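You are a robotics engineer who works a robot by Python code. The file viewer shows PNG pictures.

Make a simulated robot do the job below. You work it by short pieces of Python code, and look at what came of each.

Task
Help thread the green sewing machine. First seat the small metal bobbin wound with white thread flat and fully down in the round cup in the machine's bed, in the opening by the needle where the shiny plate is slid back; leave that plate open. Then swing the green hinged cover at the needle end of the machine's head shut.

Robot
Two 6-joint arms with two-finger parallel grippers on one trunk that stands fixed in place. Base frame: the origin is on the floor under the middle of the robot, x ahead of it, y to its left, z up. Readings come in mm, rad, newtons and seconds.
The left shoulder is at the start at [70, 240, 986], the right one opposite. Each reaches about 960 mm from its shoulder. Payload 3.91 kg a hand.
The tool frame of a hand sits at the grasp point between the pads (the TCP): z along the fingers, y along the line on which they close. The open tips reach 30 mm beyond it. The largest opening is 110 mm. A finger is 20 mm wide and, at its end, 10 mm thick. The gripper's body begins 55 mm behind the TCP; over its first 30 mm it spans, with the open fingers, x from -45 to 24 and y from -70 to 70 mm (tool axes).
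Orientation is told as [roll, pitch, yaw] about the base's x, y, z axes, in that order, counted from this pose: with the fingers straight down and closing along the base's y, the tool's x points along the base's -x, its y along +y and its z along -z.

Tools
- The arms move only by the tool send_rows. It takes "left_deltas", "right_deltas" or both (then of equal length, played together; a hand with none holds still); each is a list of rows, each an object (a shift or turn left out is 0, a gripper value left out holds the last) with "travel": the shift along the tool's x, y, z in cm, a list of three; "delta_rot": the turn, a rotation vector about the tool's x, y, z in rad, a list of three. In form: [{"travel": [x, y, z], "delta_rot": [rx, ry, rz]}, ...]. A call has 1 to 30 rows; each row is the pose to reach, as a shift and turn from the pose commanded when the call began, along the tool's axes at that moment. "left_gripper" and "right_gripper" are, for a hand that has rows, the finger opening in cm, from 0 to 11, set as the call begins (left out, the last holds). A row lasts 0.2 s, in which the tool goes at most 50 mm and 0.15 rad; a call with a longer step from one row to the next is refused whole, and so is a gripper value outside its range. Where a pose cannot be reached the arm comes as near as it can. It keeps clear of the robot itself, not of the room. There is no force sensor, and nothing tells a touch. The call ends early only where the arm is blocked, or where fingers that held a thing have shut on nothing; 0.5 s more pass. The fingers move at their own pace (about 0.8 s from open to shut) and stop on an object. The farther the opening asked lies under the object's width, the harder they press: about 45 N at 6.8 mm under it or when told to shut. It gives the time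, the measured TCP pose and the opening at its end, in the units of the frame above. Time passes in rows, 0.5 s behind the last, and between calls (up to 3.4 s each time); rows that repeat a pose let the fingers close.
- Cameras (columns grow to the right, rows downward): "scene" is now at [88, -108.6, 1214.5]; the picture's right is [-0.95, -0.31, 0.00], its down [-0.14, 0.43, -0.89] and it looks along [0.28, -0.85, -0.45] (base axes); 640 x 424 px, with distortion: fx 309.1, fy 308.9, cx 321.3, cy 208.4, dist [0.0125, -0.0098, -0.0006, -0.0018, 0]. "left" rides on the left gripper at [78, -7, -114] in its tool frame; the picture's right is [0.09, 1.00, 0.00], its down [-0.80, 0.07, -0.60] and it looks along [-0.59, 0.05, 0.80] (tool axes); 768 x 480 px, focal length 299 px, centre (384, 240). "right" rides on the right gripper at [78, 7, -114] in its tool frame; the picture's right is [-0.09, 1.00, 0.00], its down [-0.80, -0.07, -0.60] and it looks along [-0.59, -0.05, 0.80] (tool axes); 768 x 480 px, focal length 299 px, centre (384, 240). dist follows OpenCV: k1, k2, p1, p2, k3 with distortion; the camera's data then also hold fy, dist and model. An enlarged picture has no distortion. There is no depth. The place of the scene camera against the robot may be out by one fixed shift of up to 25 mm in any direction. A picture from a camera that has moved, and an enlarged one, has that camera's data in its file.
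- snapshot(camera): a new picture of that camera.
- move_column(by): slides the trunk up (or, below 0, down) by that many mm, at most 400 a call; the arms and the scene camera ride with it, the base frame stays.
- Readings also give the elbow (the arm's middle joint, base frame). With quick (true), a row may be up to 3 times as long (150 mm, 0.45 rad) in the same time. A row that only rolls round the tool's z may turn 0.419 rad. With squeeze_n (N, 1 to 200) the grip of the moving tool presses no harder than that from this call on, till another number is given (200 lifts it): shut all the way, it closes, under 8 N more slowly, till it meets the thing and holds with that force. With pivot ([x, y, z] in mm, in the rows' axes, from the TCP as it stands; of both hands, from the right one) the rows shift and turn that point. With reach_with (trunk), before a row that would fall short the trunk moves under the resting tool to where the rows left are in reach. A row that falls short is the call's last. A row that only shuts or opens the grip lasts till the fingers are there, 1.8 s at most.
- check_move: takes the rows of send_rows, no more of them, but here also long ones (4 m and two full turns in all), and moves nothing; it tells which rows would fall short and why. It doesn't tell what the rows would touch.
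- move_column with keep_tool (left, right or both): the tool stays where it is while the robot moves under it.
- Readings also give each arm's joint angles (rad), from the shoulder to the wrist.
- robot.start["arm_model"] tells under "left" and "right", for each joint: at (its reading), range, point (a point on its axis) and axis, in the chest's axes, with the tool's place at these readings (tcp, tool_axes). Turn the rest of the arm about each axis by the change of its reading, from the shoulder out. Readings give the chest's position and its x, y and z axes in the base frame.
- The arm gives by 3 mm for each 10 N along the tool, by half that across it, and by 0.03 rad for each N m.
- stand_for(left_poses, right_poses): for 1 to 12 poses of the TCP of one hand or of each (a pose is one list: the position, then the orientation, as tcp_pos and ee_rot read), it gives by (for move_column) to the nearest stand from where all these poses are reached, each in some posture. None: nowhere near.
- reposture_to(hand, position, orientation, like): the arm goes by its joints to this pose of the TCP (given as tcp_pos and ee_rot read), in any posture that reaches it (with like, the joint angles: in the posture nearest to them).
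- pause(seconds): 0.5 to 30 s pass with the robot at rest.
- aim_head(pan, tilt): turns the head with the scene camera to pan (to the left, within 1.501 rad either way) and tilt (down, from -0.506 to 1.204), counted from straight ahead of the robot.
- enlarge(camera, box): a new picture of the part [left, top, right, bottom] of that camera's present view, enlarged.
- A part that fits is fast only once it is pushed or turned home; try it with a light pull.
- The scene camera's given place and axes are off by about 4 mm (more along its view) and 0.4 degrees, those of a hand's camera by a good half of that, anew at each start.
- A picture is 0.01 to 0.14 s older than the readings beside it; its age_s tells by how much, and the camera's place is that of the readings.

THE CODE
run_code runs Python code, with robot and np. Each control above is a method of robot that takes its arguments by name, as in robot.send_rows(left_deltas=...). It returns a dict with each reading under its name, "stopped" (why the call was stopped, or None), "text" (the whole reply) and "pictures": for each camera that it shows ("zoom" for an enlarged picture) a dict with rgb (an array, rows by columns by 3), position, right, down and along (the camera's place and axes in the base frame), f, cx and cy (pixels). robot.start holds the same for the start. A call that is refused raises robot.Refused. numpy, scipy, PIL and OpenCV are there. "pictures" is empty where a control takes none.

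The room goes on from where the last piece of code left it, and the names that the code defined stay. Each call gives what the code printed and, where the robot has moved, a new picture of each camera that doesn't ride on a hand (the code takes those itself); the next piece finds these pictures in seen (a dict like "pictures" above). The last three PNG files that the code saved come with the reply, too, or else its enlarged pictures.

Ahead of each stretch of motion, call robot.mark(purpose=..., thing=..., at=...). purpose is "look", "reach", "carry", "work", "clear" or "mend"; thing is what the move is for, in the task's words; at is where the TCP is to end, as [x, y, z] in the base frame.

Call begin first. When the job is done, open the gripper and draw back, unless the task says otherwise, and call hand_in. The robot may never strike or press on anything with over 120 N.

Request:
begin()

```text
The code runs in /workdir/runs/start0.
clock: 0.0
left_tcp_pos: [526.2, 709.7, 1190.3]
left_ee_rot: [0.0, 0.003, 0.001]
left_width: 110.1
left_joint angles: [-0.63, 2.468, 0.0, 0.375, 2.569, -1.951, -0.675]
left_elbow: [276.0, 496.9, 1230.9]
right_tcp_pos: [276.0, -416.3, 1194.3]
right_ee_rot: [-0.001, 0.001, 0.001]
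right_width: 109.6
right_joint angles: [0.489, 2.536, 0.0, 1.904, -0.539, 1.778, -2.95]
right_elbow: [-69.1, -474.4, 1293.1]
trunk travel left (down, up): [-481.0, 459.0]
chest position: [2.1, 0.6, 985.4]
chest axes: [[1.0, 0.0, -0.0017], [0.0, 1.0, -0.0005], [0.0017, 0.0005, 1.0]]
head pan, tilt: [-1.253, 0.469]
at 0 s; pictures: scene
```

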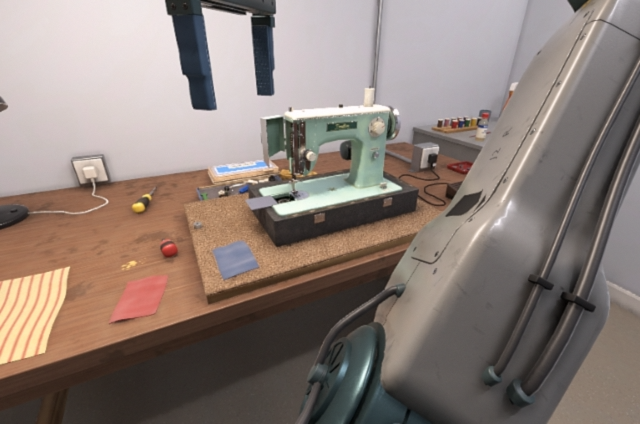

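```python
import json
from PIL import Image
print({k:(v if k not in('pictures',) else list(v.keys())) for k,v in robot.start.items()})
p=robot.start['pictures']['scene']; print({k:v for k,v in p.items() if k!='rgb'})
z=robot.enlarge(camera='scene',box=[170,70,430,290]); print(z['text'])
Image.fromarray(z['pictures']['zoom']['rgb']).save('z1.png')
z2=robot.enlarge(camera='scene',box=[230,160,330,226]); print(z2['text'])
Image.fromarray(z2['pictures']['zoom']['rgb']).save('z2.png')
s=robot.snapshot(camera='right'); print(s['text'])
Image.fromarray(s['pictures']['right']['rgb']).save('r.png')
```

```text
{'stopped': None, 'text': 'clock: 0.0\nleft_tcp_pos: [526.2, 709.7, 1190.3]\nleft_ee_rot: [0.0, 0.003, 0.001]\nleft_width: 110.1\nleft_joint angles: [-0.63, 2.468, 0.0, 0.375, 2.569, -1.951, -0.675]\nleft_elbow: [276.0, 496.9, 1230.9]\nright_tcp_pos: [276.0, -416.3, 1194.3]\nright_ee_rot: [-0.001, 0.001, 0.001]\nright_width: 109.6\nright_joint angles: [0.489, 2.536, 0.0, 1.904, -0.539, 1.778, -2.95]\nright_elbow: [-69.1, -474.4, 1293.1]\ntrunk travel left (down, up): [-481.0, 459.0]\nchest position: [2.1, 0.6, 985.4]\nchest axes: [[1.0, 0.0, -0.0017], [0.0, 1.0, -0.0005], [0.0017, 0.0005, 1.0]]\nhead pan, tilt: [-1.253, 0.469]', 'clock': 0.0, 'left_tcp_pos': [526.2, 709.7, 1190.3], 'left_ee_rot': [0.0, 0.003, 0.001], 'left_width': 110.1, 'left_joint angles': [-0.63, 2.468, 0.0, 0.375, 2.569, -1.951, -0.675], 'left_elbow': [276.0, 496.9, 1230.9], 'right_tcp_pos': [276.0, -416.3, 1194.3], 'right_ee_rot': [-0.001, 0.001, 0.001], 'right_width': 109.6, 'right_joint angles': [0.489, 2.536, 0.0, 1.904, -0.539, 1.778, -2.95], 'right_elbow': [-69.1, -474.4, 1293.1], 'trunk travel left (down, up)': [-481.0, 459.0], 'chest position': [2.1, 0.6, 985.4], 'chest axes': [[1.0, 0.0, -0.0017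], [0.0, 1.0, -0.0005], [0.0017, 0.0005, 1.0]], 'head pan, tilt': [-1.253, 0.469], 'pictures': ['scene', 'right', 'left'], 'arm_model': {'left': {'at': [-0.62971, 2.46877, 0.0, 0.37507, 2.56843, -1.95163, -0.67474], 'range': [[-1.15192, 2.96706], [-0.40143, 2.56563], [0.0, 0.0], [0.03491, 2.51327], [-2.86234, 2.86234], [-2.00713, 2.00713], [-3.00197, 3.00197]], 'point': [[68.3, 165.3, 0.9], [68.3, 239.5, 0.9], [124.8, 316.1, 78.8], [272.8, 494.9, 248.8], [344.6, 566.2, 307.4], [521.8, 708.1, 398.9], [521.9, 708.2, 343.9]], 'axis': [[0.0, -1.0, -0.0005], [0.8092, 0.0003, -0.5875], [0.0, 0.0, 0.0], [-0.3662, 0.7823, -0.5039], [-0.724, -0.5797, -0.3739], [0.6247, -0.7809, 0.0011], [-0.0026, -0.0007, 1.0]], 'slides': [False, False, False, False, False, False, False], 'tcp': [522.3, 708.2, 208.9], 'tool_axes': [[-1.0, 0.0001, -0.0026], [0.0001, 1.0, 0.0007], [0.0026, 0.0007, -1.0]]}, 'right': {'at': [0.48817, 2.53579, 0.0, 1.90328, -0.54, 1.77779, -2.95048], 'range': [[-1.15192, 2.96706], [-0.40143, 2.56563], [0.0, 0.0], [0.03491, 2.51327], [-2.86234, 2.86234], [-2.00713, 2.00713], [-3.00197, 3.00197]], 'point': [[68.3, -166.3, 0.7], [68.3, -240.5, 0.7], [20.7, -310.6, 89.9], [-72.7, -474.1, 307.4], [36.4, -463.5, 348.1], [271.5, -418.0, 399.0], [271.6, -418.0, 344.0]], 'axis': [[0.0, -1.0, -0.0005], [-0.8824, 0.0002, -0.4705], [0.0, 0.0, 0.0], [-0.2679, 0.8218, 0.5029], [0.9603, 0.1858, 0.2081], [-0.19, 0.9818, 0.0], [0.0025, 0.0005, -1.0]], 'slides': [False, False, False, False, False, False, False], 'tcp': [272.0, -417.9, 209.0], 'tool_axes': [[-1.0, 0.0, -0.0025], [0.0, 1.0, 0.0005], [0.0025, 0.0005, -1.0]]}}}
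{'position': array([  88. , -108.6, 1214.5]), 'right': array([-0.9501, -0.3119,  0.0018]), 'down': array([-0.1427,  0.4296, -0.8917]), 'along': array([ 0.2773, -0.8474, -0.4527]), 'f': 309.1, 'cx': 321.3, 'cy': 208.4, 'fy': 308.9, 'dist': array([ 0.0125, -0.0098, -0.0006, -0.0018,  0.    ]), 'model': 'radial', 'age_s': 0.09}
1.92 times; it has an f, cx and cy of its own
6.40 times; it has an f, cx and cy of its own
taken
at 0 s; pictures: z1.png, z2.png, r.png
```

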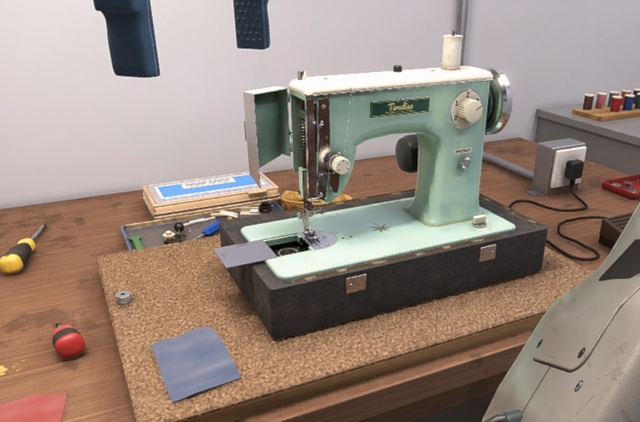

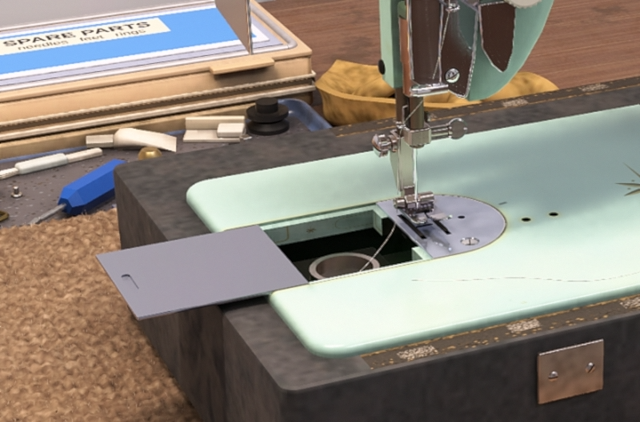

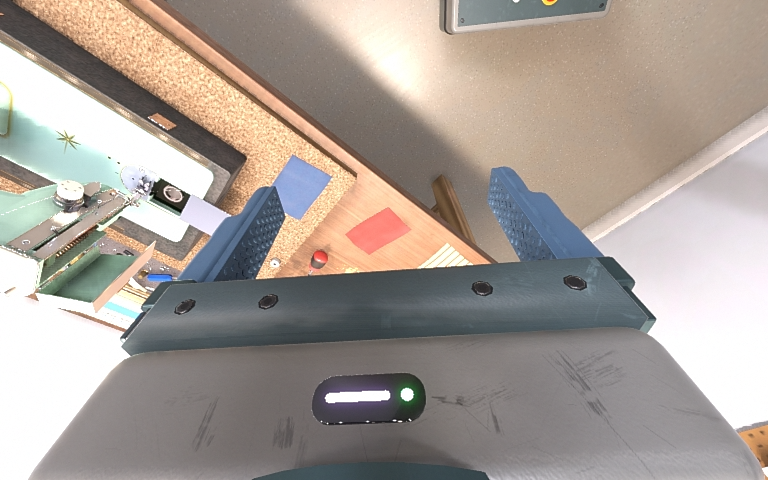

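```python
import cv2
from scipy.spatial.transform import Rotation as Rot
def save(p,name): Image.fromarray(p['rgb']).save(name)
def zoom(cam,box,name=None):
    z=robot.enlarge(camera=cam,box=box)['pictures']['zoom']
    if name: save(z,name)
    return z
def ray(p,u,v):
    fx=p['f']; fy=p.get('fy',fx)
    if p.get('dist') is not None and np.any(p['dist']):
        K=np.array([[fx,0,p['cx']],[0,fy,p['cy']],[0,0,1]])
        x,y=cv2.undistortPoints(np.array([[[u,v]]],float),K,np.array(p['dist']))[0,0]
    else: x,y=(u-p['cx'])/fx,(v-p['cy'])/fy
    d=np.array(p['along'])+x*np.array(p['right'])+y*np.array(p['down'])
    return np.array(p['position'],float),d/np.linalg.norm(d)
def tri(*obs):
    A=np.zeros((3,3));b=np.zeros(3);rs=[ray(*o) for o in obs]
    for o,d in rs:
        M=np.eye(3)-np.outer(d,d);A+=M;b+=M@o
    X=np.linalg.solve(A,b)
    return X.round(1),[round(float(np.linalg.norm(np.cross(X-o,d))),1) for o,d in rs]
def onz(p,u,v,z):
    o,d=ray(p,u,v);return (o+d*(z-o[2])/d[2]).round(1)
def proj(p,X):
    d=np.array(X,float)-p['position'];z=d@p['along']
    return np.array([p['cx']+p['f']*(d@p['right'])/z,p['cy']+p.get('fy',p['f'])*(d@p['down'])/z])
Z1=z['pictures']['zoom'];Z2=z2['pictures']['zoom'];R0=s['pictures']['right'];S0=p
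print({k:v for k,v in R0.items() if k!='rgb'})
Zb=zoom('scene',[170,205,230,245],'a.png')
Rb=zoom('right',[245,243,305,283],'b.png')
Rc=zoom('right',[110,150,240,240],'c.png')
for q in (Zb,Rb,Rc): print({k:v for k,v in q.items() if k!='rgb'},q['rgb'].shape)
```

```text
{'position': array([ 199.1, -409.2, 1307.4]), 'right': array([ 8.760e-02,  9.961e-01, -4.000e-04]), 'down': array([ 0.8016, -0.0704,  0.5937]), 'along': array([ 0.5915, -0.0523, -0.8047]), 'f': 298.8, 'cx': 384.0, 'cy': 240.0, 'age_s': 0.117}
{'position': array([  88. , -108.6, 1214.5]), 'right': array([-0.9501, -0.3119,  0.0018]), 'down': array([-0.1427,  0.4296, -0.8917]), 'along': array([ 0.2773, -0.8474, -0.4527]), 'f': 3262.4, 'cx': 1594.5, 'cy': 36.0, 'age_s': 0.09} (422, 640, 3)
{'position': array([ 199.1, -409.2, 1307.4]), 'right': array([ 8.760e-02,  9.961e-01, -4.000e-04]), 'down': array([ 0.8016, -0.0704,  0.5937]), 'along': array([ 0.5915, -0.0523, -0.8047]), 'f': 3585.2, 'cx': 1692.0, 'cy': -36.0, 'age_s': 0.117} (480, 768, 3)
{'position': array([ 199.1, -409.2, 1307.4]), 'right': array([ 8.760e-02,  9.961e-01, -4.000e-04]), 'down': array([ 0.8016, -0.0704,  0.5937]), 'along': array([ 0.5915, -0.0523, -0.8047]), 'f': 1593.4, 'cx': 1498.7, 'cy': 480.0, 'age_s': 0.117} (480, 768, 3)
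at 0 s; pictures: a.png, b.png, c.png
```

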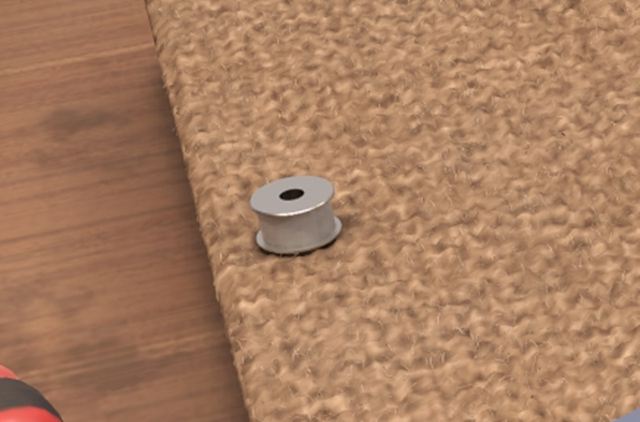

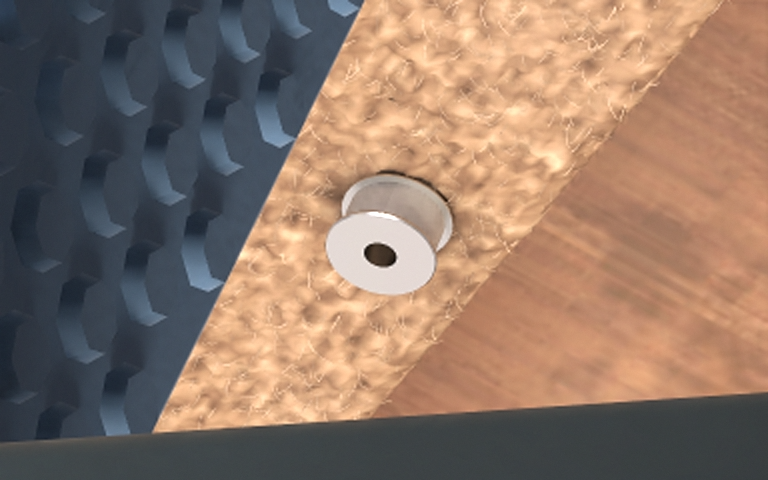

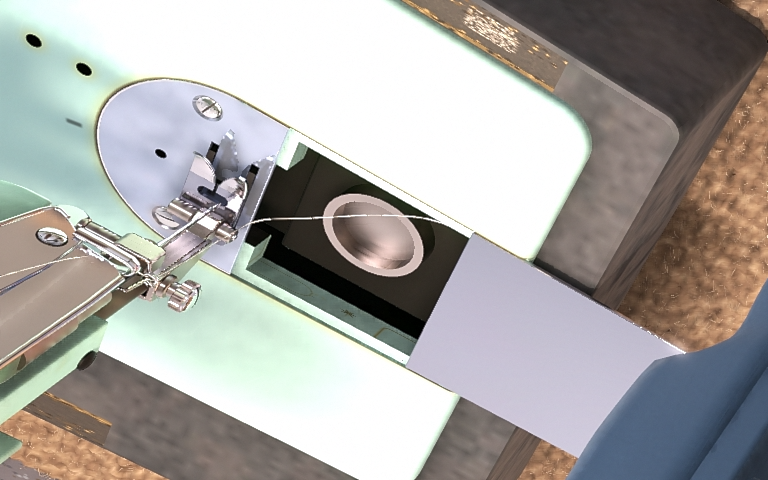

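```python
print('bobbin top',tri((Zb,291.5,194.5),(Rb,380,254)))
for n,a,b in [('cup',(344,266),(373,235)),('plate far',(259,225),(407,367)),('plate near',(308,284),(473,233)),('screw',(469,241),(207,107)),('h1',(526,220),(84,69)),('h2',(554,214),(34,41)),('hole',(461,216),(160,153)),('np near',(432,259),(290,127)),('np far',(376,203),(231,273))]:
    print(n,tri((Z2,*a),(Rc,*b)))
Zh=zoom('scene',[240,90,340,190],'a.png')
Rh=zoom('right',[0,170,200,330],'b.png')
Rc2=zoom('right',[145,168,205,218],'c.png')
```

```text
bobbin top (array([ 620.8, -690.1,  802.6]), [4.6, 4.6])
cup (array([ 406.6, -779.7,  860.2]), [4.8, 4.8])
plate far (array([ 448.1, -784.8,  870.4]), [4.0, 4.0])
plate near (array([ 403.8, -740.3,  870.6]), [4.7, 4.7])
screw (array([ 357.5, -796.9,  871.6]), [5.0, 5.0])
h1 (array([ 343.5, -826.3,  870.6]), [4.7, 4.7])
h2 (array([ 334. , -834.8,  871.2]), [4.6, 4.6])
hole (array([ 369.8, -818.9,  871.7]), [4.8, 4.8])
np near (array([ 365.7, -776.7,  871.2]), [5.0, 5.0])
np far (array([ 410.4, -821.9,  870.5]), [4.5, 4.5])
at 0 s; pictures: a.png, b.png, c.png
```

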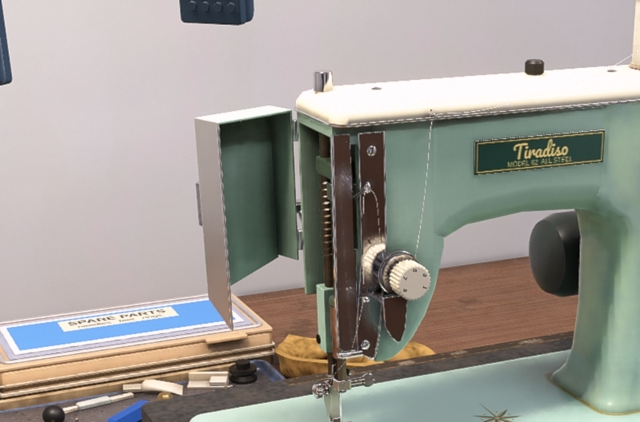

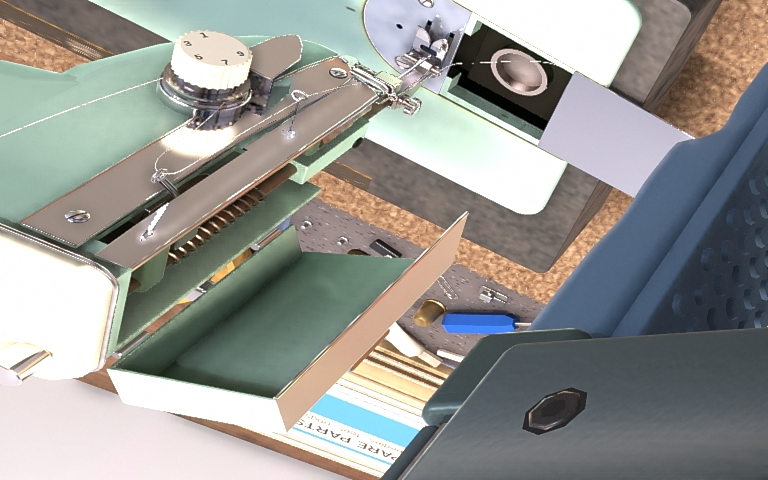

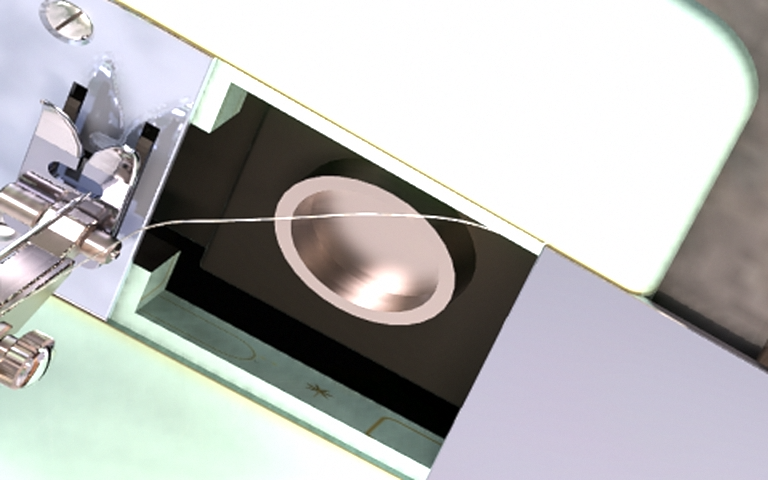

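```python
Zf=zoom('scene',[140,0,320,120],'a.png')
Rf=zoom('right',[150,150,330,300],'b.png')
Rf2=zoom('right',[460,140,640,290],'c.png')
T=np.array(robot.start['right_tcp_pos'])
for sy in(1,-1):
  for y in (54.8,64.8):
    for x in(-10,10):
        X=T+[x,sy*y,-30]
        print(sy,y,x,proj(Zf,X).round(0),proj(Rf if sy<0 else Rf2,X).round(0))
```

```text
1 54.8 -10 [295. 392.] [188. 102.]
1 54.8 10 [231. 388.] [174. 211.]
1 64.8 -10 [273. 399.] [252.  97.]
1 64.8 10 [207. 394.] [234. 207.]
-1 54.8 -10 [478. 340.] [507. 125.]
-1 54.8 10 [426. 338.] [541. 226.]
-1 64.8 -10 [490. 337.] [448. 130.]
-1 64.8 10 [440. 334.] [486. 231.]
at 0 s; pictures: a.png, b.png, c.png
```

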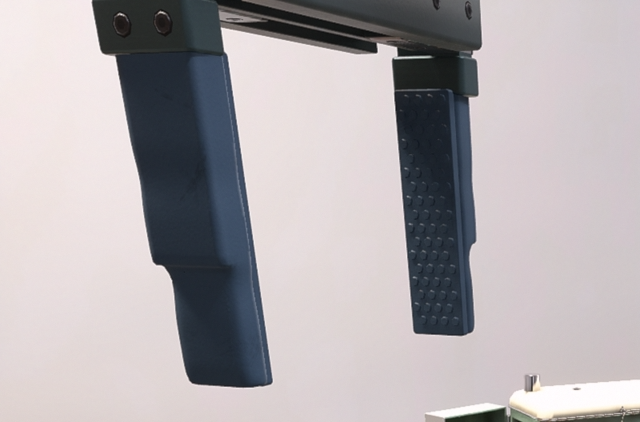

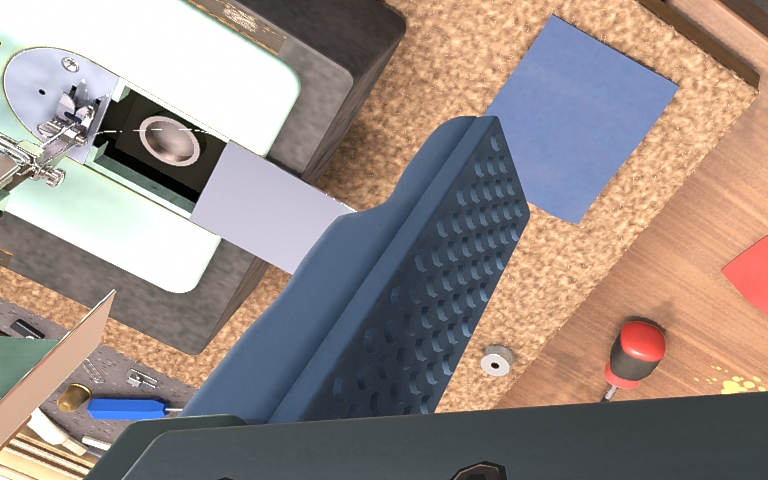

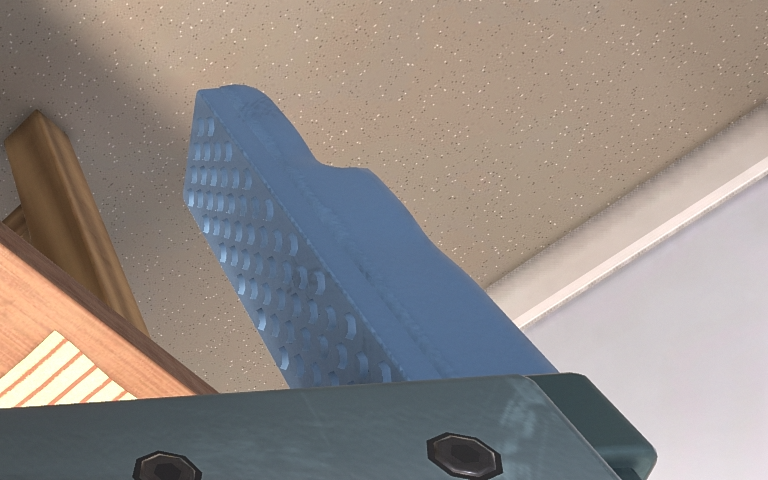

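```python
from scipy.optimize import least_squares
R0m=np.diag([-1.,1,-1])
def rpy2R(r): return Rot.from_euler('xyz',r).as_matrix()@R0m
def R2rpy(R): return Rot.from_matrix(R@R0m.T).as_euler('xyz')
def tag(p,cam,st):
    p['cam']=cam;p['T']=np.array(st['right_tcp_pos'],float);p['R']=rpy2R(st['right_ee_rot']);return p
for q in (Z1,Z2,Zb,Zh,Zf,S0): tag(q,'scene',robot.start)
for q in (R0,Rb,Rc,Rh,Rc2,Rf,Rf2): tag(q,'right',robot.start)
def corr(p,c):
    # c: [scene dpos(3) in cam axes, drot(3), hand dpos(3), drot(3)]
    k=c[:6] if p['cam']=='scene' else c[6:12]
    A=np.array([p['right'],p['down'],p['along']],float).T
    A2=A@Rot.from_rotvec(k[3:]).as_matrix()
    q=dict(p);q['position']=np.array(p['position'])+A@k[:3];q['right'],q['down'],q['along']=A2.T
    return q
F={'bob':[(Zb,291.5,194.5),(Rb,380,254)]}
for n,a,b in [('cup',(344,266),(373,235)),('plate far',(259,225),(407,367)),('plate near',(308,284),(473,233)),('screw',(469,241),(207,107)),('h1',(526,220),(84,69)),('h2',(554,214),(34,41)),('hole',(461,216),(160,153)),('np near',(432,259),(290,127)),('np far',(376,203),(231,273))]:
    F[n]=[(Z2,*a),(Rc,*b)]
for n,a,b in [('cv front top out',(195,118),(287,431)),('cv front top in',(217,124),(277,399)),('cv front bot in',(232,330),(467,212)),('cv front bot out',(209,297),(455,262)),('cv back top out',(271,106),(124,403)),('cv back top in',(292,110),(108,369)),('cv back bot in',(298,259),(295,226)),('cv back bot out',(279,254),(301,252)),('scr top',(371,150),(77,216)),('scr bot',(366,344),(338,72)),('knob',(416,282),(213,48))]:
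    F[n]=[(Zh,*a),(Rh,*b)]
T0=np.array(robot.start['right_tcp_pos'])
K=[(T0+[-10,-55.5,-30],Zf,467,335),(T0+[10,-55.5,-30],Zf,414,333),(T0+[-10,55.5,-30],Zf,272,383),
   (T0+[-10,-55.5,-30],Rf,497,117),(T0+[10,-55.5,-30],Rf,529,213),(T0+[-10,55.5,-30],Rf2,197,89),(T0+[10,55.5,-30],Rf2,183,197)]
def BA(F,K,kw=1.0):
    names=list(F);X0=np.concatenate([np.zeros(12)]+[tri(*F[n])[0] for n in names])
    def res(x):
        c=x[:12];r=[c[:3]/15,c[3:6]/0.005,c[6:9]/np.array([1.6,1.6,2.5]),c[9:12]/0.003]
        cache={}
        def C(p):
            if id(p) not in cache: cache[id(p)]=corr(p,c)
            return cache[id(p)]
        for i,n in enumerate(names):
            for p,u,v in F[n]:
                r.append((proj(C(p),x[12+3*i:15+3*i])-[u,v])/np.hypot(1.2,p['f']*0.0007))
        for X,p,u,v in K:
            d=np.linalg.norm(X-p['position'])
            r.append((proj(C(p),X)-[u,v])*d/p['f']/kw)
        return np.concatenate(r)
    s=least_squares(res,X0,loss='soft_l1',f_scale=2,x_scale='jac')
    return s.x[:12],{n:s.x[12+3*i:15+3*i] for i,n in enumerate(names)},s
c,P,s=BA(F,K);print(c.round(4),s.cost)
a=np.radians(44.5);U=np.array([np.cos(a),np.sin(a),0]);V=np.array([-np.sin(a),np.cos(a),0]);M=np.array([U,V,[0,0,1]])
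O=P['cup'].copy();O[2]=P['plate near'][2]
for n in P: print(n,P[n].round(1),(M@(P[n]-O)).round(1))
```

```text
[ 5.6357e+00  2.8522e+00 -5.9460e-01  3.1000e-03  9.0000e-04 -5.9000e-03
  4.7400e-02  1.2240e+00  2.5402e+00 -2.2000e-03  1.2000e-03  8.0000e-04] 6.2226118097311
bob [ 619.8 -691.1  801.2] [215.6 -86.5 -68.3]
cup [ 405.3 -780.6  859.3] [  0.    0.  -10.2]
plate far [ 446.8 -784.9  870. ] [ 26.5 -32.1   0.5]
plate near [ 402.7 -741.3  869.5] [25.6 29.9  0. ]
screw [ 356.3 -798.1  870.5] [-47.3  21.9   1. ]
h1 [ 342.4 -827.3  869.7] [-77.7  10.8   0.2]
h2 [ 333.  -835.7  870.3] [-90.3  11.4   0.7]
hole [ 368.6 -819.8  870.9] [-53.7  -2.2   1.3]
np near [ 364.5 -777.9  870. ] [-27.3  30.5   0.5]
np far [ 409.1 -822.2  870. ] [-26.5 -32.4   0.5]
cv front top out [ 451.7 -774.2 1073.2] [ 37.5 -28.  203.7]
cv front top in [ 434.5 -767.  1072.4] [ 30.3 -10.7 202.8]
cv front bot in [ 433.7 -766.3  953.5] [30.2 -9.7 84. ]
cv front bot out [ 450.7 -771.3  970.4] [ 38.8 -25.2 100.9]
cv back top out [ 431.  -827.  1072.4] [-14.2 -51.1 202.9]
cv back top in [ 412.9 -818.1 1072.7] [-20.9 -32.  203.2]
cv back bot in [ 413.2 -816.   984.9] [-19.2 -30.7 115.4]
cv back bot out [ 428.6 -824.   984.3] [-13.9 -47.2 114.8]
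scr top [ 354.2 -794.5 1058.7] [-46.3  25.9 189.2]
scr bot [ 358.4 -789.   946.1] [-39.4  26.9  76.6]
knob [ 325.9 -786.5  988.2] [-60.8  51.5 118.7]
at 0 s; pictures: none, as the robot has not moved
```

```python
AM=robot.start['arm_model']['right']
def fk(q,chest=np.array(robot.start['chest position']),CA=np.array(robot.start['chest axes']).T,allp=False):
    R=np.eye(3);t=np.zeros(3);pts=[]
    for i in range(7):
        ax=np.array(AM['axis'][i]);pt=np.array(AM['point'][i]);pts.append(chest+CA@(R@pt+t))
        if not ax.any(): continue
        Ri=Rot.from_rotvec(ax/np.linalg.norm(ax)*(q[i]-AM['at'][i])).as_matrix()
        t=t+R@(pt-Ri@pt);R=R@Ri
    T=chest+CA@(R@np.array(AM['tcp'])+t);RR=CA@R@np.array(AM['tool_axes']).T
    return (T,RR,pts) if allp else (T,RR)
q0=np.array(robot.start['right_joint angles']);print(fk(q0))
rng=np.array(AM['range']);idx=[0,1,3,4,5,6]
def ik(T,R,qi,dz=0,lim=True):
    def f(x):
        q=np.zeros(7);q[idx]=x;t,r=fk(q)
        return np.r_[(t+[0,0,dz]-T)/200,Rot.from_matrix(r@R.T).as_rotvec()]
    if lim: s=least_squares(f,np.clip(np.array(qi)[idx],rng[idx,0]+1e-4,rng[idx,1]-1e-4),bounds=(rng[idx,0],rng[idx,1]))
    else: s=least_squares(f,np.array(qi)[idx])
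    q=np.zeros(7);q[idx]=s.x;return q,s.cost
def allik(T,R,dz=0):
    out=[];g=np.random.default_rng(0)
    for k in range(30):
        q,cst=ik(T,R,g.uniform(rng[:,0],rng[:,1]),dz)
        if cst<1e-6 and not any(np.abs(q-o).max()<.02 for o in out): out.append(q)
    return out
for name,T,r in [('cup',[405,-766,888],[0,.785,1.57]),('bob',[620,-677,824],[0,.785,1.57]),('bob2',[620,-677,824],[0,.785,2.2]),('cup camdown',[405,-766,888],[0,-.785,-1.57])]:
    print(name)
    for q in allik(np.array(T),rpy2R(r)): print(q.round(2),fk(q,allp=True)[2][3].round(0))
def circ(p,pts,z):
    X=np.array([ (lambda o,d:o+d*(z-o[2])/d[2])(*ray(p,u,v)) for u,v in pts])[:,:2]
    s=least_squares(lambda x:np.linalg.norm(X-x[:2],axis=1)-x[2],[*X.mean(0),10]);return s.x.round(2),np.abs(s.fun).max().round(2)
print('cup out',circ(corr(Rc2,c),[(275,222),(331,176),(455,275),(402,325),(410,205),(315,293)],859.3))
print('cup in',circ(corr(Rc2,c),[(291,226),(337,189),(439,271),(395,311),(322,284)],859.3))
print('bob',circ(corr(Rb,c),[(326,245),(370,212),(436,262),(392,295)],801.2))
```

```text
(array([ 274.11164871, -416.89638854, 1194.1338852 ]), array([[-1.00000436e+00,  1.10030543e-05,  6.45734994e-04],
       [ 9.25381670e-06,  1.00000010e+00,  5.43173679e-04],
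       [-6.45729601e-04,  5.43179436e-04, -1.00000446e+00]]))
cup
bob
[ 0.79  0.64  0.    1.34 -0.29 -1.88 -2.12] [ 319. -483.  769.]
[-0.89  2.51  0.    1.34 -1.49  0.99  2.02] [ 340. -483. 1178.]
[-0.89  2.51  0.    1.34  1.65 -0.99 -1.12] [ 340. -483. 1178.]
[0.79 0.64 0.   1.34 2.85 1.88 1.02] [ 319. -483.  769.]
bob2
[ 0.57  0.87  0.    1.57  0.26 -1.6  -2.4 ] [ 231. -552.  774.]
[-0.69  2.28  0.    1.57 -1.98  0.69  1.77] [ 255. -552. 1178.]
[-0.69  2.27  0.    1.57  1.16 -0.69 -1.37] [ 255. -552. 1178.]
cup camdown
cup out (array([ 405.69, -780.44,   14.52]), np.float64(0.14))
cup in (array([ 405.55, -780.45,   11.9 ]), np.float64(0.16))
bob (array([ 619.89, -690.8 ,   10.13]), np.float64(0.12))
at 0 s; pictures: none, as the robot has not moved
```

```python
def toolR(yaw,th): return rpy2R([0,np.radians(th),np.radians(yaw)])
def W(u,v,z): return O+M.T@np.array([u,v,z],float)
for dz in (-200,-100,100,150,200,250,300):
    print('dz',dz)
    for name,T,R in [('cup',[405,-766,888],toolR(90,45)),('cupup',[405,-740,940],toolR(90,45)),('bob',[620,-677,824],toolR(90,45)),('cov',W(50,-30,205),toolR(55,45))]:
        for q in allik(np.array(T),R,dz):
            if q[1]>1.57: print('  ',name,q.round(2),(fk(q,allp=True)[2][3]+[0,0,dz]).round(0))
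print(robot.stand_for(right_poses=[[405,-766,888,0,.785,1.57],[405,-740,940,0,.785,1.57],[620,-677,824,0,.785,1.57],[*W(50,-30,205),0,.785,.96]])['text'])
save(robot.snapshot(camera='left')['pictures']['left'],'a.png')
```

```text
dz -200
   cup [ 0.23  1.94  0.    1.6  -2.    1.75  1.43] [  55. -622.  935.]
   cup [ 0.23  1.94  0.    1.6   1.15 -1.75 -1.71] [  55. -622.  935.]
   cupup [ 0.18  2.12  0.    1.57 -1.81  1.7   1.45] [  52. -589. 1001.]
   cupup [ 0.18  2.12  0.    1.57  1.33 -1.7  -1.7 ] [  52. -589. 1001.]
   bob [-0.61  2.55  0.    1.24 -1.34  1.21  1.67] [ 281. -467. 1055.]
   bob [-0.61  2.55  0.    1.24  1.81 -1.21 -1.47] [ 281. -467. 1055.]
   cov [-0.56  2.54  0.    0.49 -1.37  1.86  1.33] [ 267. -472. 1062.]
   cov [-0.56  2.54  0.    0.49  1.77 -1.86 -1.81] [ 266. -472. 1062.]
dz -100
   cupup [ 0.34  1.75  0.    1.73 -2.17  1.9   1.46] [  65. -644.  960.]
   cupup [ 0.34  1.75  0.    1.73  0.97 -1.91 -1.68] [  65. -644.  960.]
   bob [-0.72  2.51  0.    1.33 -1.43  1.1   1.86] [ 305. -481. 1122.]
   bob [-0.72  2.51  0.    1.33  1.71 -1.1  -1.29] [ 305. -481. 1122.]
   cov [-0.42  2.43  0.    0.94 -1.43  1.78  1.66] [ 214. -507. 1162.]
   cov [-0.42  2.43  0.    0.94  1.71 -1.78 -1.48] [ 214. -507. 1162.]
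dz 100
   bob [-1.11  2.53  0.    1.29 -1.52  0.87  2.16] [ 380. -474. 1219.]
   bob [-1.11  2.53  0.    1.29  1.62 -0.87 -0.98] [ 380. -474. 1219.]
   cov [-0.47  2.23  0.    1.29 -1.54  1.62  2.05] [ 203. -564. 1301.]
   cov [-0.47  2.23  0.    1.29  1.6  -1.62 -1.09] [ 203. -564. 1300.]
dz 150
   cov [-0.54  2.2   0.    1.33 -1.56  1.56  2.12] [ 211. -571. 1333.]
   cov [-0.54  2.2   0.    1.33  1.58 -1.56 -1.02] [ 211. -572. 1333.]
dz 200
   cov [-0.63  2.18  0.    1.35 -1.56  1.49  2.19] [ 225. -575. 1366.]
   cov [-0.63  2.18  0.    1.35  1.58 -1.49 -0.95] [ 225. -575. 1365.]
dz 250
   cup [-0.86  1.85  0.    1.63 -2.31  1.05  2.31] [ 170. -634. 1296.]
   cup [-0.86  1.85  0.    1.63  0.83 -1.05 -0.83] [ 169. -634. 1295.]
   cov [-0.73  2.18  0.    1.35 -1.55  1.4   2.25] [ 243. -575. 1398.]
   cov [-0.73  2.18  0.    1.35  1.59 -1.4  -0.89] [ 243. -575. 1398.]
dz 300
   cup [-1.14  2.03  0.    1.55 -2.27  0.86  2.54] [ 244. -607. 1344.]
   cup [-1.14  2.03  0.    1.55  0.87 -0.86 -0.6 ] [ 244. -608. 1344.]
   cupup [-0.85  1.87  0.    1.7  -2.32  1.09  2.37] [ 175. -632. 1351.]
   cupup [-0.85  1.87  0.    1.7   0.82 -1.1  -0.78] [ 175. -632. 1351.]
   cov [-0.86  2.2   0.    1.33 -1.52  1.3   2.3 ] [ 267. -571. 1429.]
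   cov [-0.86  2.2   0.    1.33  1.62 -1.3  -0.84] [ 267. -571. 1429.]
by: 300.0
at 0 s; pictures: scene, a.png
```

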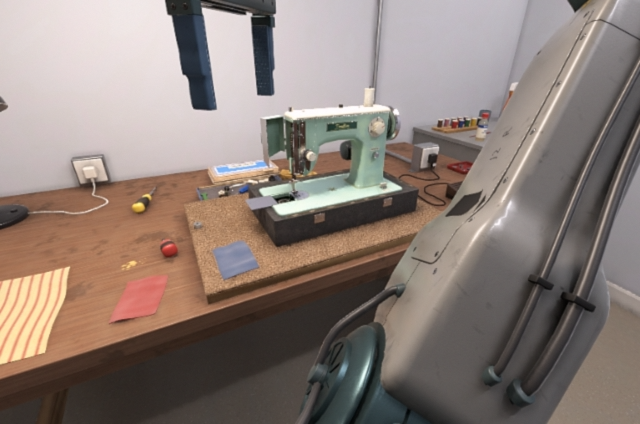

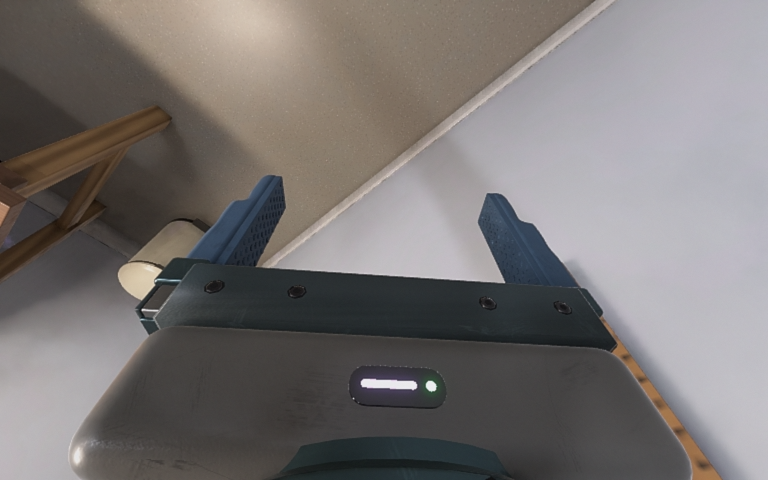

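```python
L0=robot.snapshot(camera='left')['pictures']['left']
a1,a2=onz(L0,280,247,0),onz(L0,590,3,0);print(a1,a2)
d=(a2-a1)/np.linalg.norm(a2-a1);print('wall dist',np.cross(d,np.array([526,710,0])-a1))
Zs=tag(zoom('scene',[110,190,270,310],'a.png'),'scene',robot.start)
Rs=tag(zoom('right',[250,145,430,285],'b.png'),'right',robot.start)
```

```text
[1509.3  217.     0. ] [ 344.9 1399.1    0. ]
wall dist [  0.           0.         354.55867469]
at 0 s; pictures: a.png, b.png
```

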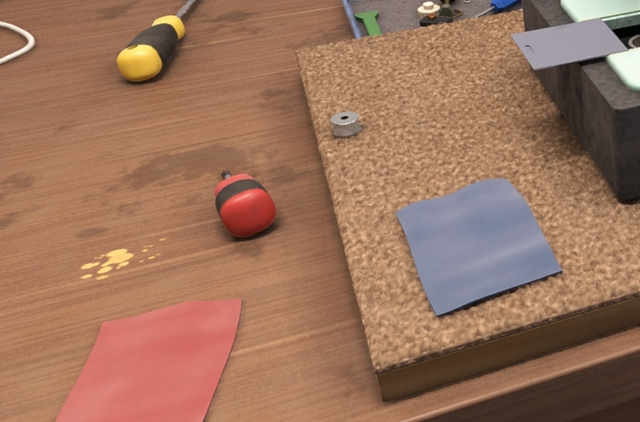

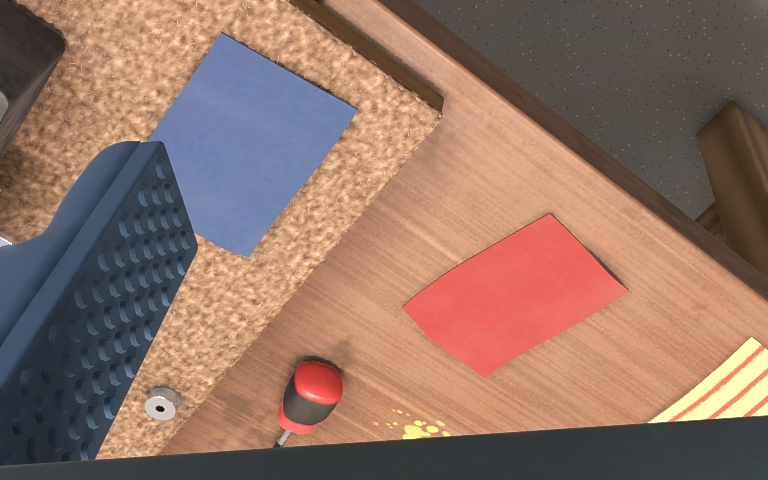

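```python
for n,a,b in [('blue1',(562,272),(222,33)),('blue2',(437,315),(357,110)),('blue3',(396,211),(248,257)),('mat corner',(377,373),(443,116)),('mat low',(384,401),(443,98)),('red1',(241,299),(403,307)),('red2',(102,322),(484,376))]:
    F[n]=[(Zs,*a),(Rs,*b)]
c,P,s=BA(F,K);print(c.round(4),s.cost)
for n in ['bob','cup','blue1','blue2','blue3','mat corner','mat low','red1','red2']: print(n,P[n].round(1),(M@(P[n]-O)).round(1))
print('screwdriver',tri((corr(Zs,c),246,210),(corr(Rs,c),316,384)))
Rg=toolR(90,45)
pre=np.array([620,-677,824])-Rg[:,2]*70
qp,cst=ik(pre,Rg,[-.6,2.5,0,1.24,-1.34,1.21,1.67],-210);print(pre,qp.round(2),cst)
for t in np.linspace(0,1,11):
    T,R,pts=fk(q0+(qp-q0)*t,allp=True);T=T+[0,0,-210]
    print(round(t,1),T.round(0),(M@(T-O)).round(0),R[:,2].round(2),(pts[3]+[0,0,-210]).round(0))
for yaw in (90,80,70,60):
  for pt in (W(70,-50,205),W(20,10,205)):
    print(yaw,ik(pt,toolR(yaw,45),qp,-210)[0].round(2),ik(pt,toolR(yaw,45),qp,-210)[1]<1e-6)
for yaw in (85,90,95,100):
  for th in (40,45,50):
    R=toolR(yaw,th);q,cst=ik(W(0,0,0)-R[:,2]*30,R,qp,-210);print(yaw,th,q.round(2),cst<1e-6)
```

```text
[ 4.6201e+00  2.5749e+00  1.2473e+00  4.0000e-03  1.8000e-03 -5.0000e-03
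 -5.1500e-02  1.1970e+00  2.4292e+00 -2.0000e-03  1.6000e-03  7.0000e-04] 7.8580711684224385
bob [ 616.9 -689.1  804.4] [215.  -83.  -65.1]
cup [ 404.3 -778.6  861.5] [ 0.6  2.1 -8. ]
blue1 [ 378.9 -585.7  793.8] [117.7 157.5 -75.7]
blue2 [ 426.4 -524.3  795.7] [194.7 168.  -73.8]
blue3 [ 512.6 -605.8  796.6] [199.   49.5 -72.9]
mat corner [ 437.4 -480.2  786.9] [233.4 191.7 -82.7]
mat low [ 437.  -481.4  765.2] [ 232.2  191.2 -104.3]
red1 [ 577.5 -527.5  766. ] [ 300.2   59.8 -103.5]
red2 [ 640.  -481.5  766.8] [ 377.    48.8 -102.8]
screwdriver (array([ 625.5, -591.7,  781.3]), [1.1, 1.1])
[ 620.         -627.50252532  873.49747468] [-0.44  2.57  0.    1.36 -1.33  1.21  1.67] 0.013825290455446317
0.0 [ 274. -417.  984.] [161. 351. 115.] [ 0.  0. -1.] [ -70. -473. 1083.]
0.1 [ 312. -438.  981.] [174. 310. 111.] [ 0.02 -0.06 -1.  ] [ -42. -472. 1095.]
0.2 [ 350. -460.  975.] [185. 268. 105.] [ 0.04 -0.12 -0.99] [ -12. -471. 1105.]
0.3 [ 386. -483.  967.] [195. 226.  98.] [ 0.05 -0.19 -0.98] [  19. -470. 1112.]
0.4 [ 421. -506.  957.] [203. 185.  88.] [ 0.06 -0.26 -0.96] [  50. -469. 1116.]
0.5 [ 455. -530.  946.] [210. 144.  76.] [ 0.07 -0.33 -0.94] [  82. -468. 1117.]
0.6 [ 487. -554.  932.] [217. 104.  63.] [ 0.07 -0.41 -0.91] [ 113. -467. 1115.]
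0.7 [ 518. -578.  918.] [222.  66.  48.] [ 0.07 -0.48 -0.87] [ 145. -466. 1110.]
0.8 [ 547. -601.  902.] [227.  29.  32.] [ 0.08 -0.55 -0.83] [ 176. -465. 1103.]
0.9 [ 575. -624.  884.] [231.  -7.  15.] [ 0.09 -0.62 -0.78] [ 206. -464. 1092.]
1.0 [ 601. -644.  865.] [235. -40.  -4.] [ 0.1  -0.68 -0.73] [ 235. -463. 1079.]
90 [-0.3   2.51  0.    0.84 -1.33  1.5   1.06] True
90 [-0.01  2.42  0.    1.13 -1.51  1.59  1.14] True
80 [-0.39  2.54  0.    0.72 -1.33  1.6   1.14] True
80 [-0.09  2.45  0.    1.05 -1.51  1.67  1.24] True
70 [-0.52  2.56  0.    0.55 -1.32  1.71  1.19] True
70 [-0.18  2.47  0.    0.96 -1.5   1.76  1.33] True
60 [-0.65  2.57  0.    0.35 -1.31  1.81  1.2 ] False
60 [-0.28  2.49  0.    0.84 -1.48  1.85  1.41] True
85 40 [ 0.13  2.07  0.    1.5  -1.79  1.71  1.49] True
85 45 [ 0.14  2.05  0.    1.56 -1.89  1.73  1.52] True
85 50 [ 0.15  2.02  0.    1.61 -2.    1.75  1.55] True
90 40 [ 0.19  2.02  0.    1.53 -1.83  1.71  1.41] True
90 45 [ 0.21  1.99  0.    1.59 -1.94  1.73  1.44] True
90 50 [ 0.23  1.96  0.    1.65 -2.06  1.76  1.46] True
95 40 [ 0.26  1.97  0.    1.56 -1.88  1.71  1.32] True
95 45 [ 0.3   1.93  0.    1.62 -2.    1.74  1.34] True
95 50 [ 0.34  1.87  0.    1.68 -2.13  1.78  1.35] True
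100 40 [ 0.34  1.91  0.    1.58 -1.92  1.73  1.23] True
100 45 [ 0.4   1.85  0.    1.65 -2.06  1.77  1.23] True
100 50 [ 0.48  1.75  0.    1.71 -2.24  1.83  1.2 ] True
at 0 s; pictures: none, as the robot has not moved
```

```python
B=np.array([618,-690,803.])
for dz in (-190,-210):
 for yaw in (100,110,120,130):
    R=toolR(yaw,45)
    g=B+[0,0,-5]-R@np.array([-10,0,30])
    for off in ([0,0,0],[0,0,50]-R[:,2]*15,[-30,0,110]):
        q,cst=ik(g+off,R,qp,dz);print(dz,yaw,(g+off).round(0),q.round(2),cst<1e-6)
```

```text
-190 100 [ 616. -676.  826.] [-0.53  2.5   0.    1.35 -1.44  1.11  1.62] True
-190 100 [ 614. -666.  887.] [-0.47  2.55  0.    1.3  -1.35  1.17  1.51] True
-190 100 [ 586. -676.  936.] [-0.37  2.53  0.    1.29 -1.36  1.24  1.43] True
-190 110 [ 613. -677.  826.] [-0.46  2.44  0.    1.43 -1.51  1.02  1.52] True
-190 110 [ 610. -667.  887.] [-0.39  2.49  0.    1.38 -1.41  1.07  1.41] True
-190 110 [ 583. -677.  936.] [-0.29  2.48  0.    1.36 -1.4   1.15  1.31] True
-190 120 [ 611. -678.  826.] [-0.39  2.37  0.    1.48 -1.57  0.93  1.39] True
-190 120 [ 606. -669.  887.] [-0.32  2.43  0.    1.44 -1.46  0.99  1.28] True
-190 120 [ 581. -678.  936.] [-0.22  2.42  0.    1.41 -1.42  1.06  1.17] True
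-190 130 [ 609. -679.  826.] [-0.32  2.29  0.    1.52 -1.6   0.86  1.22] True
-190 130 [ 602. -671.  887.] [-0.25  2.36  0.    1.48 -1.47  0.92  1.11] True
-190 130 [ 579. -679.  936.] [-0.16  2.36  0.    1.44 -1.41  0.99  1.  ] True
-210 100 [ 616. -676.  826.] [-0.51  2.51  0.    1.33 -1.41  1.13  1.57] True
-210 100 [ 614. -666.  887.] [-0.46  2.56  0.    1.26 -1.32  1.19  1.47] True
-210 100 [ 586. -676.  936.] [-0.36  2.55  0.    1.25 -1.32  1.26  1.38] True
-210 110 [ 613. -677.  826.] [-0.44  2.45  0.    1.41 -1.48  1.03  1.47] True
-210 110 [ 610. -667.  887.] [-0.38  2.51  0.    1.35 -1.38  1.09  1.36] True
-210 110 [ 583. -677.  936.] [-0.29  2.5   0.    1.32 -1.36  1.16  1.26] True
-210 120 [ 611. -678.  826.] [-0.37  2.39  0.    1.46 -1.53  0.95  1.34] True
-210 120 [ 606. -669.  887.] [-0.31  2.45  0.    1.41 -1.41  1.    1.23] True
-210 120 [ 581. -678.  936.] [-0.22  2.44  0.    1.37 -1.37  1.08  1.12] True
-210 130 [ 609. -679.  826.] [-0.3   2.32  0.    1.49 -1.55  0.87  1.17] True
-210 130 [ 602. -671.  887.] [-0.24  2.38  0.    1.44 -1.42  0.93  1.06] True
-210 130 [ 579. -679.  936.] [-0.16  2.39  0.    1.4  -1.36  1.    0.95] True
at 0 s; pictures: none, as the robot has not moved
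```

```python
Rg=toolR(115,45)
g=B+[0,0,-5]-Rg@np.array([-10,0,30])
pre=g+[-22,22,70]
qp,cst=ik(pre,Rg,qp,-200);print(pre,qp.round(2),cst)
robot.mark(purpose='reach',thing='bobbin',at=[float(x) for x in g.round(0)])
r=robot.move_column(by=-200);print(r['text'])
st1=r
S1=tag(robot.snapshot(camera='scene')['pictures']['scene'],'scene',r)
R1=tag(robot.snapshot(camera='right')['pictures']['right'],'right',r)
def zat(cam,st,X,half,name=None,full=None):
    full=full or tag(robot.snapshot(camera=cam)['pictures'][cam],cam,st)
    u,v=proj(corr(full,c),X);H,Wd=full['rgb'].shape[:2];hw=half*Wd/H
    u=np.clip(u,hw,Wd-hw);v=np.clip(v,half,H-half)
    return tag(zoom(cam,[int(u-hw),int(v-half),int(u+hw),int(v+half)],name),cam,st)
S1b=zat('scene',r,B,30,full=S1);S1h=zat('scene',r,W(0,0,110),65,full=S1)
assert r['stopped'] is None
r=robot.reposture_to(hand='right',position=[float(x) for x in pre],orientation=[float(x) for x in R2rpy(Rg)],like=[float(x) for x in qp]);print(r['text'])
st2=r
R2=tag(robot.snapshot(camera='right')['pictures']['right'],'right',r);save(R2,'a.png')
R2b=zat('right',r,B,40,'b.png',R2);save(S1h,'c.png')
```

```text
[ 590.02327523 -655.18287236  896.28427125] [-0.28  2.46  0.    1.46 -1.44  1.07  1.35] 7.090769884779409e-27
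clock: 2.9
left_tcp_pos: [526.0, 710.1, 990.7]
left_ee_rot: [0.0, 0.003, 0.001]
left_width: 110.1
left_joint angles: [-0.634, 2.47, 0.0, 0.368, 2.569, -1.955, -0.677]
left_elbow: [275.7, 496.2, 1035.2]
right_tcp_pos: [276.8, -415.2, 994.4]
right_ee_rot: [-0.003, 0.001, 0.001]
right_width: 109.6
right_joint angles: [0.487, 2.538, 0.0, 1.902, -0.539, 1.777, -2.951]
right_elbow: [-69.4, -473.3, 1090.6]
trunk travel left (down, up): [-281.0, 659.0]
chest position: [2.3, 1.4, 784.7]
chest axes: [[1.0, 0.0, -0.0022], [0.0, 1.0, -0.0008], [0.0022, 0.0008, 1.0]]
head pan, tilt: [-1.253, 0.469]
clock: 8.9
left_tcp_pos: [525.5, 709.7, 990.8]
left_ee_rot: [0.0, 0.003, 0.001]
left_width: 110.1
left_joint angles: [-0.625, 2.468, 0.0, 0.382, 2.566, -1.95, -0.674]
left_elbow: [272.4, 498.0, 1037.2]
right_tcp_pos: [590.5, -655.9, 895.9]
right_ee_rot: [0.006, 0.785, 2.011]
right_width: 109.6
right_joint angles: [-0.278, 2.463, 0.0, 1.466, -1.445, 1.08, 1.346]
right_elbow: [177.2, -498.2, 1089.8]
trunk travel left (down, up): [-281.0, 659.0]
chest position: [2.7, 1.0, 784.9]
chest axes: [[1.0, 0.0, -0.0027], [0.0, 1.0, -0.0002], [0.0027, 0.0002, 1.0]]
head pan, tilt: [-1.253, 0.469]
at 9 s; pictures: scene, a.png, b.png, c.png
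```

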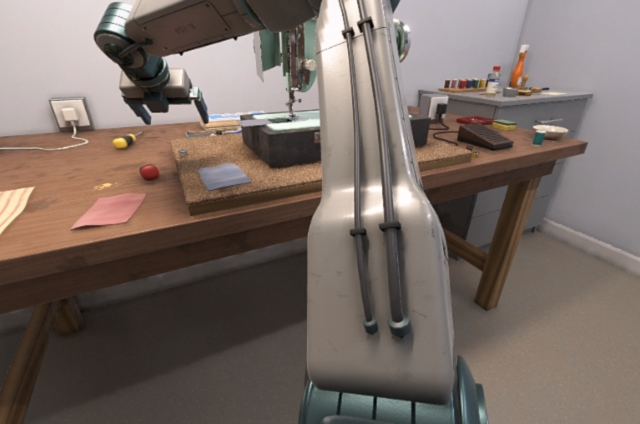

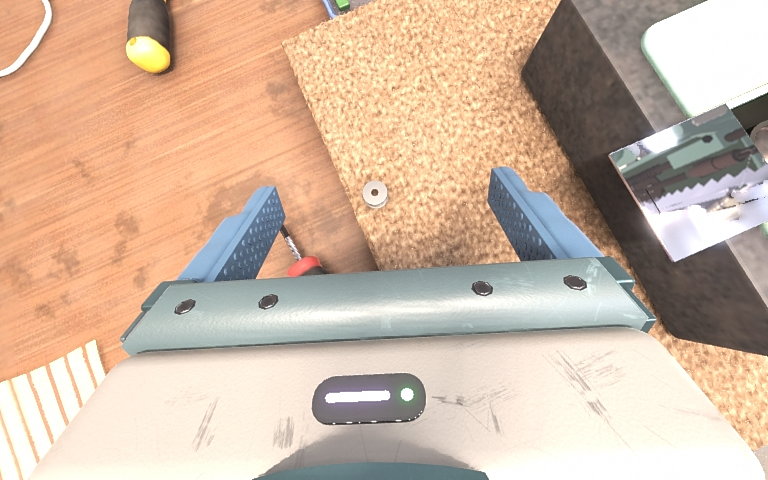

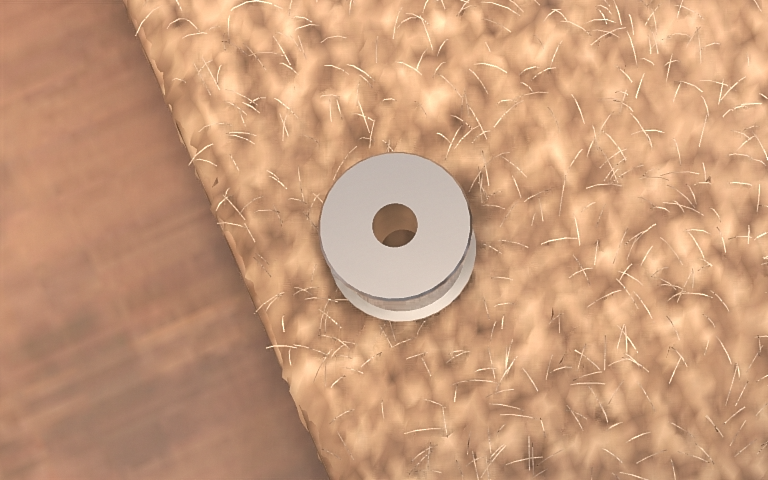

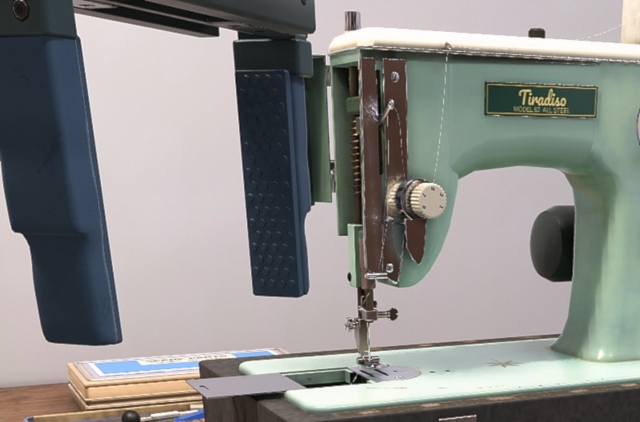

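```python
S2=tag(seen['scene'],'scene',st2)
S2h=tag(zoom('scene',[80,20,280,170],'a.png'),'scene',st2)
S2b=zat('scene',st2,B,25,'b.png',S2)
R2p=tag(zoom('right',[512,100,768,270],'c.png'),'right',st2)
```

```text
at 9 s; pictures: a.png, b.png, c.png
```

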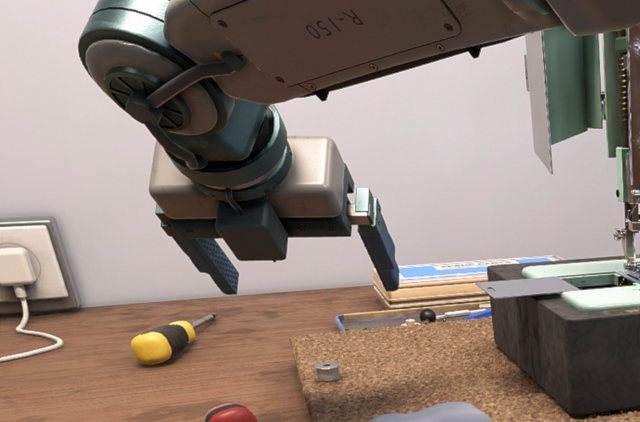

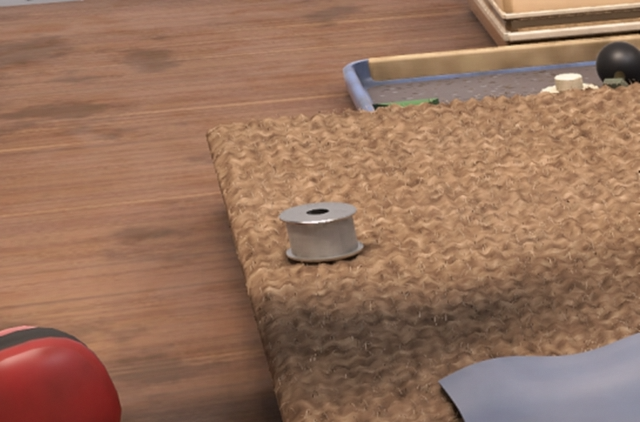

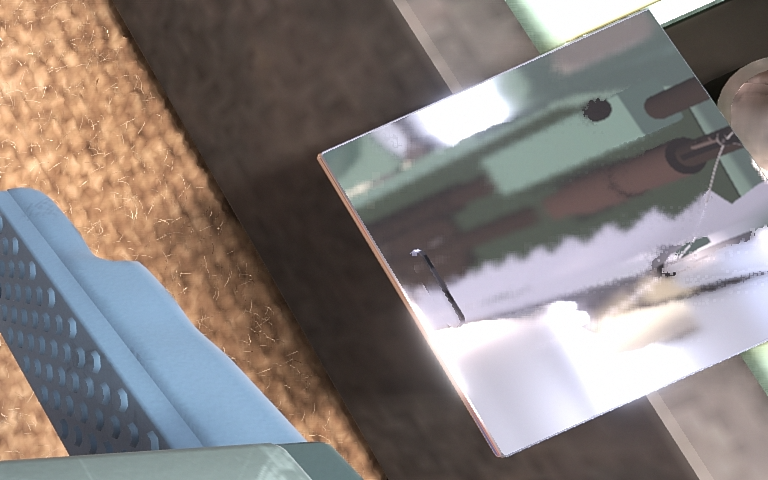

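```python
save(S1b,'d.png');save(R1,'e.png');save(S1,'f.png')
```

```text
at 9 s; pictures: d.png, e.png, f.png
```

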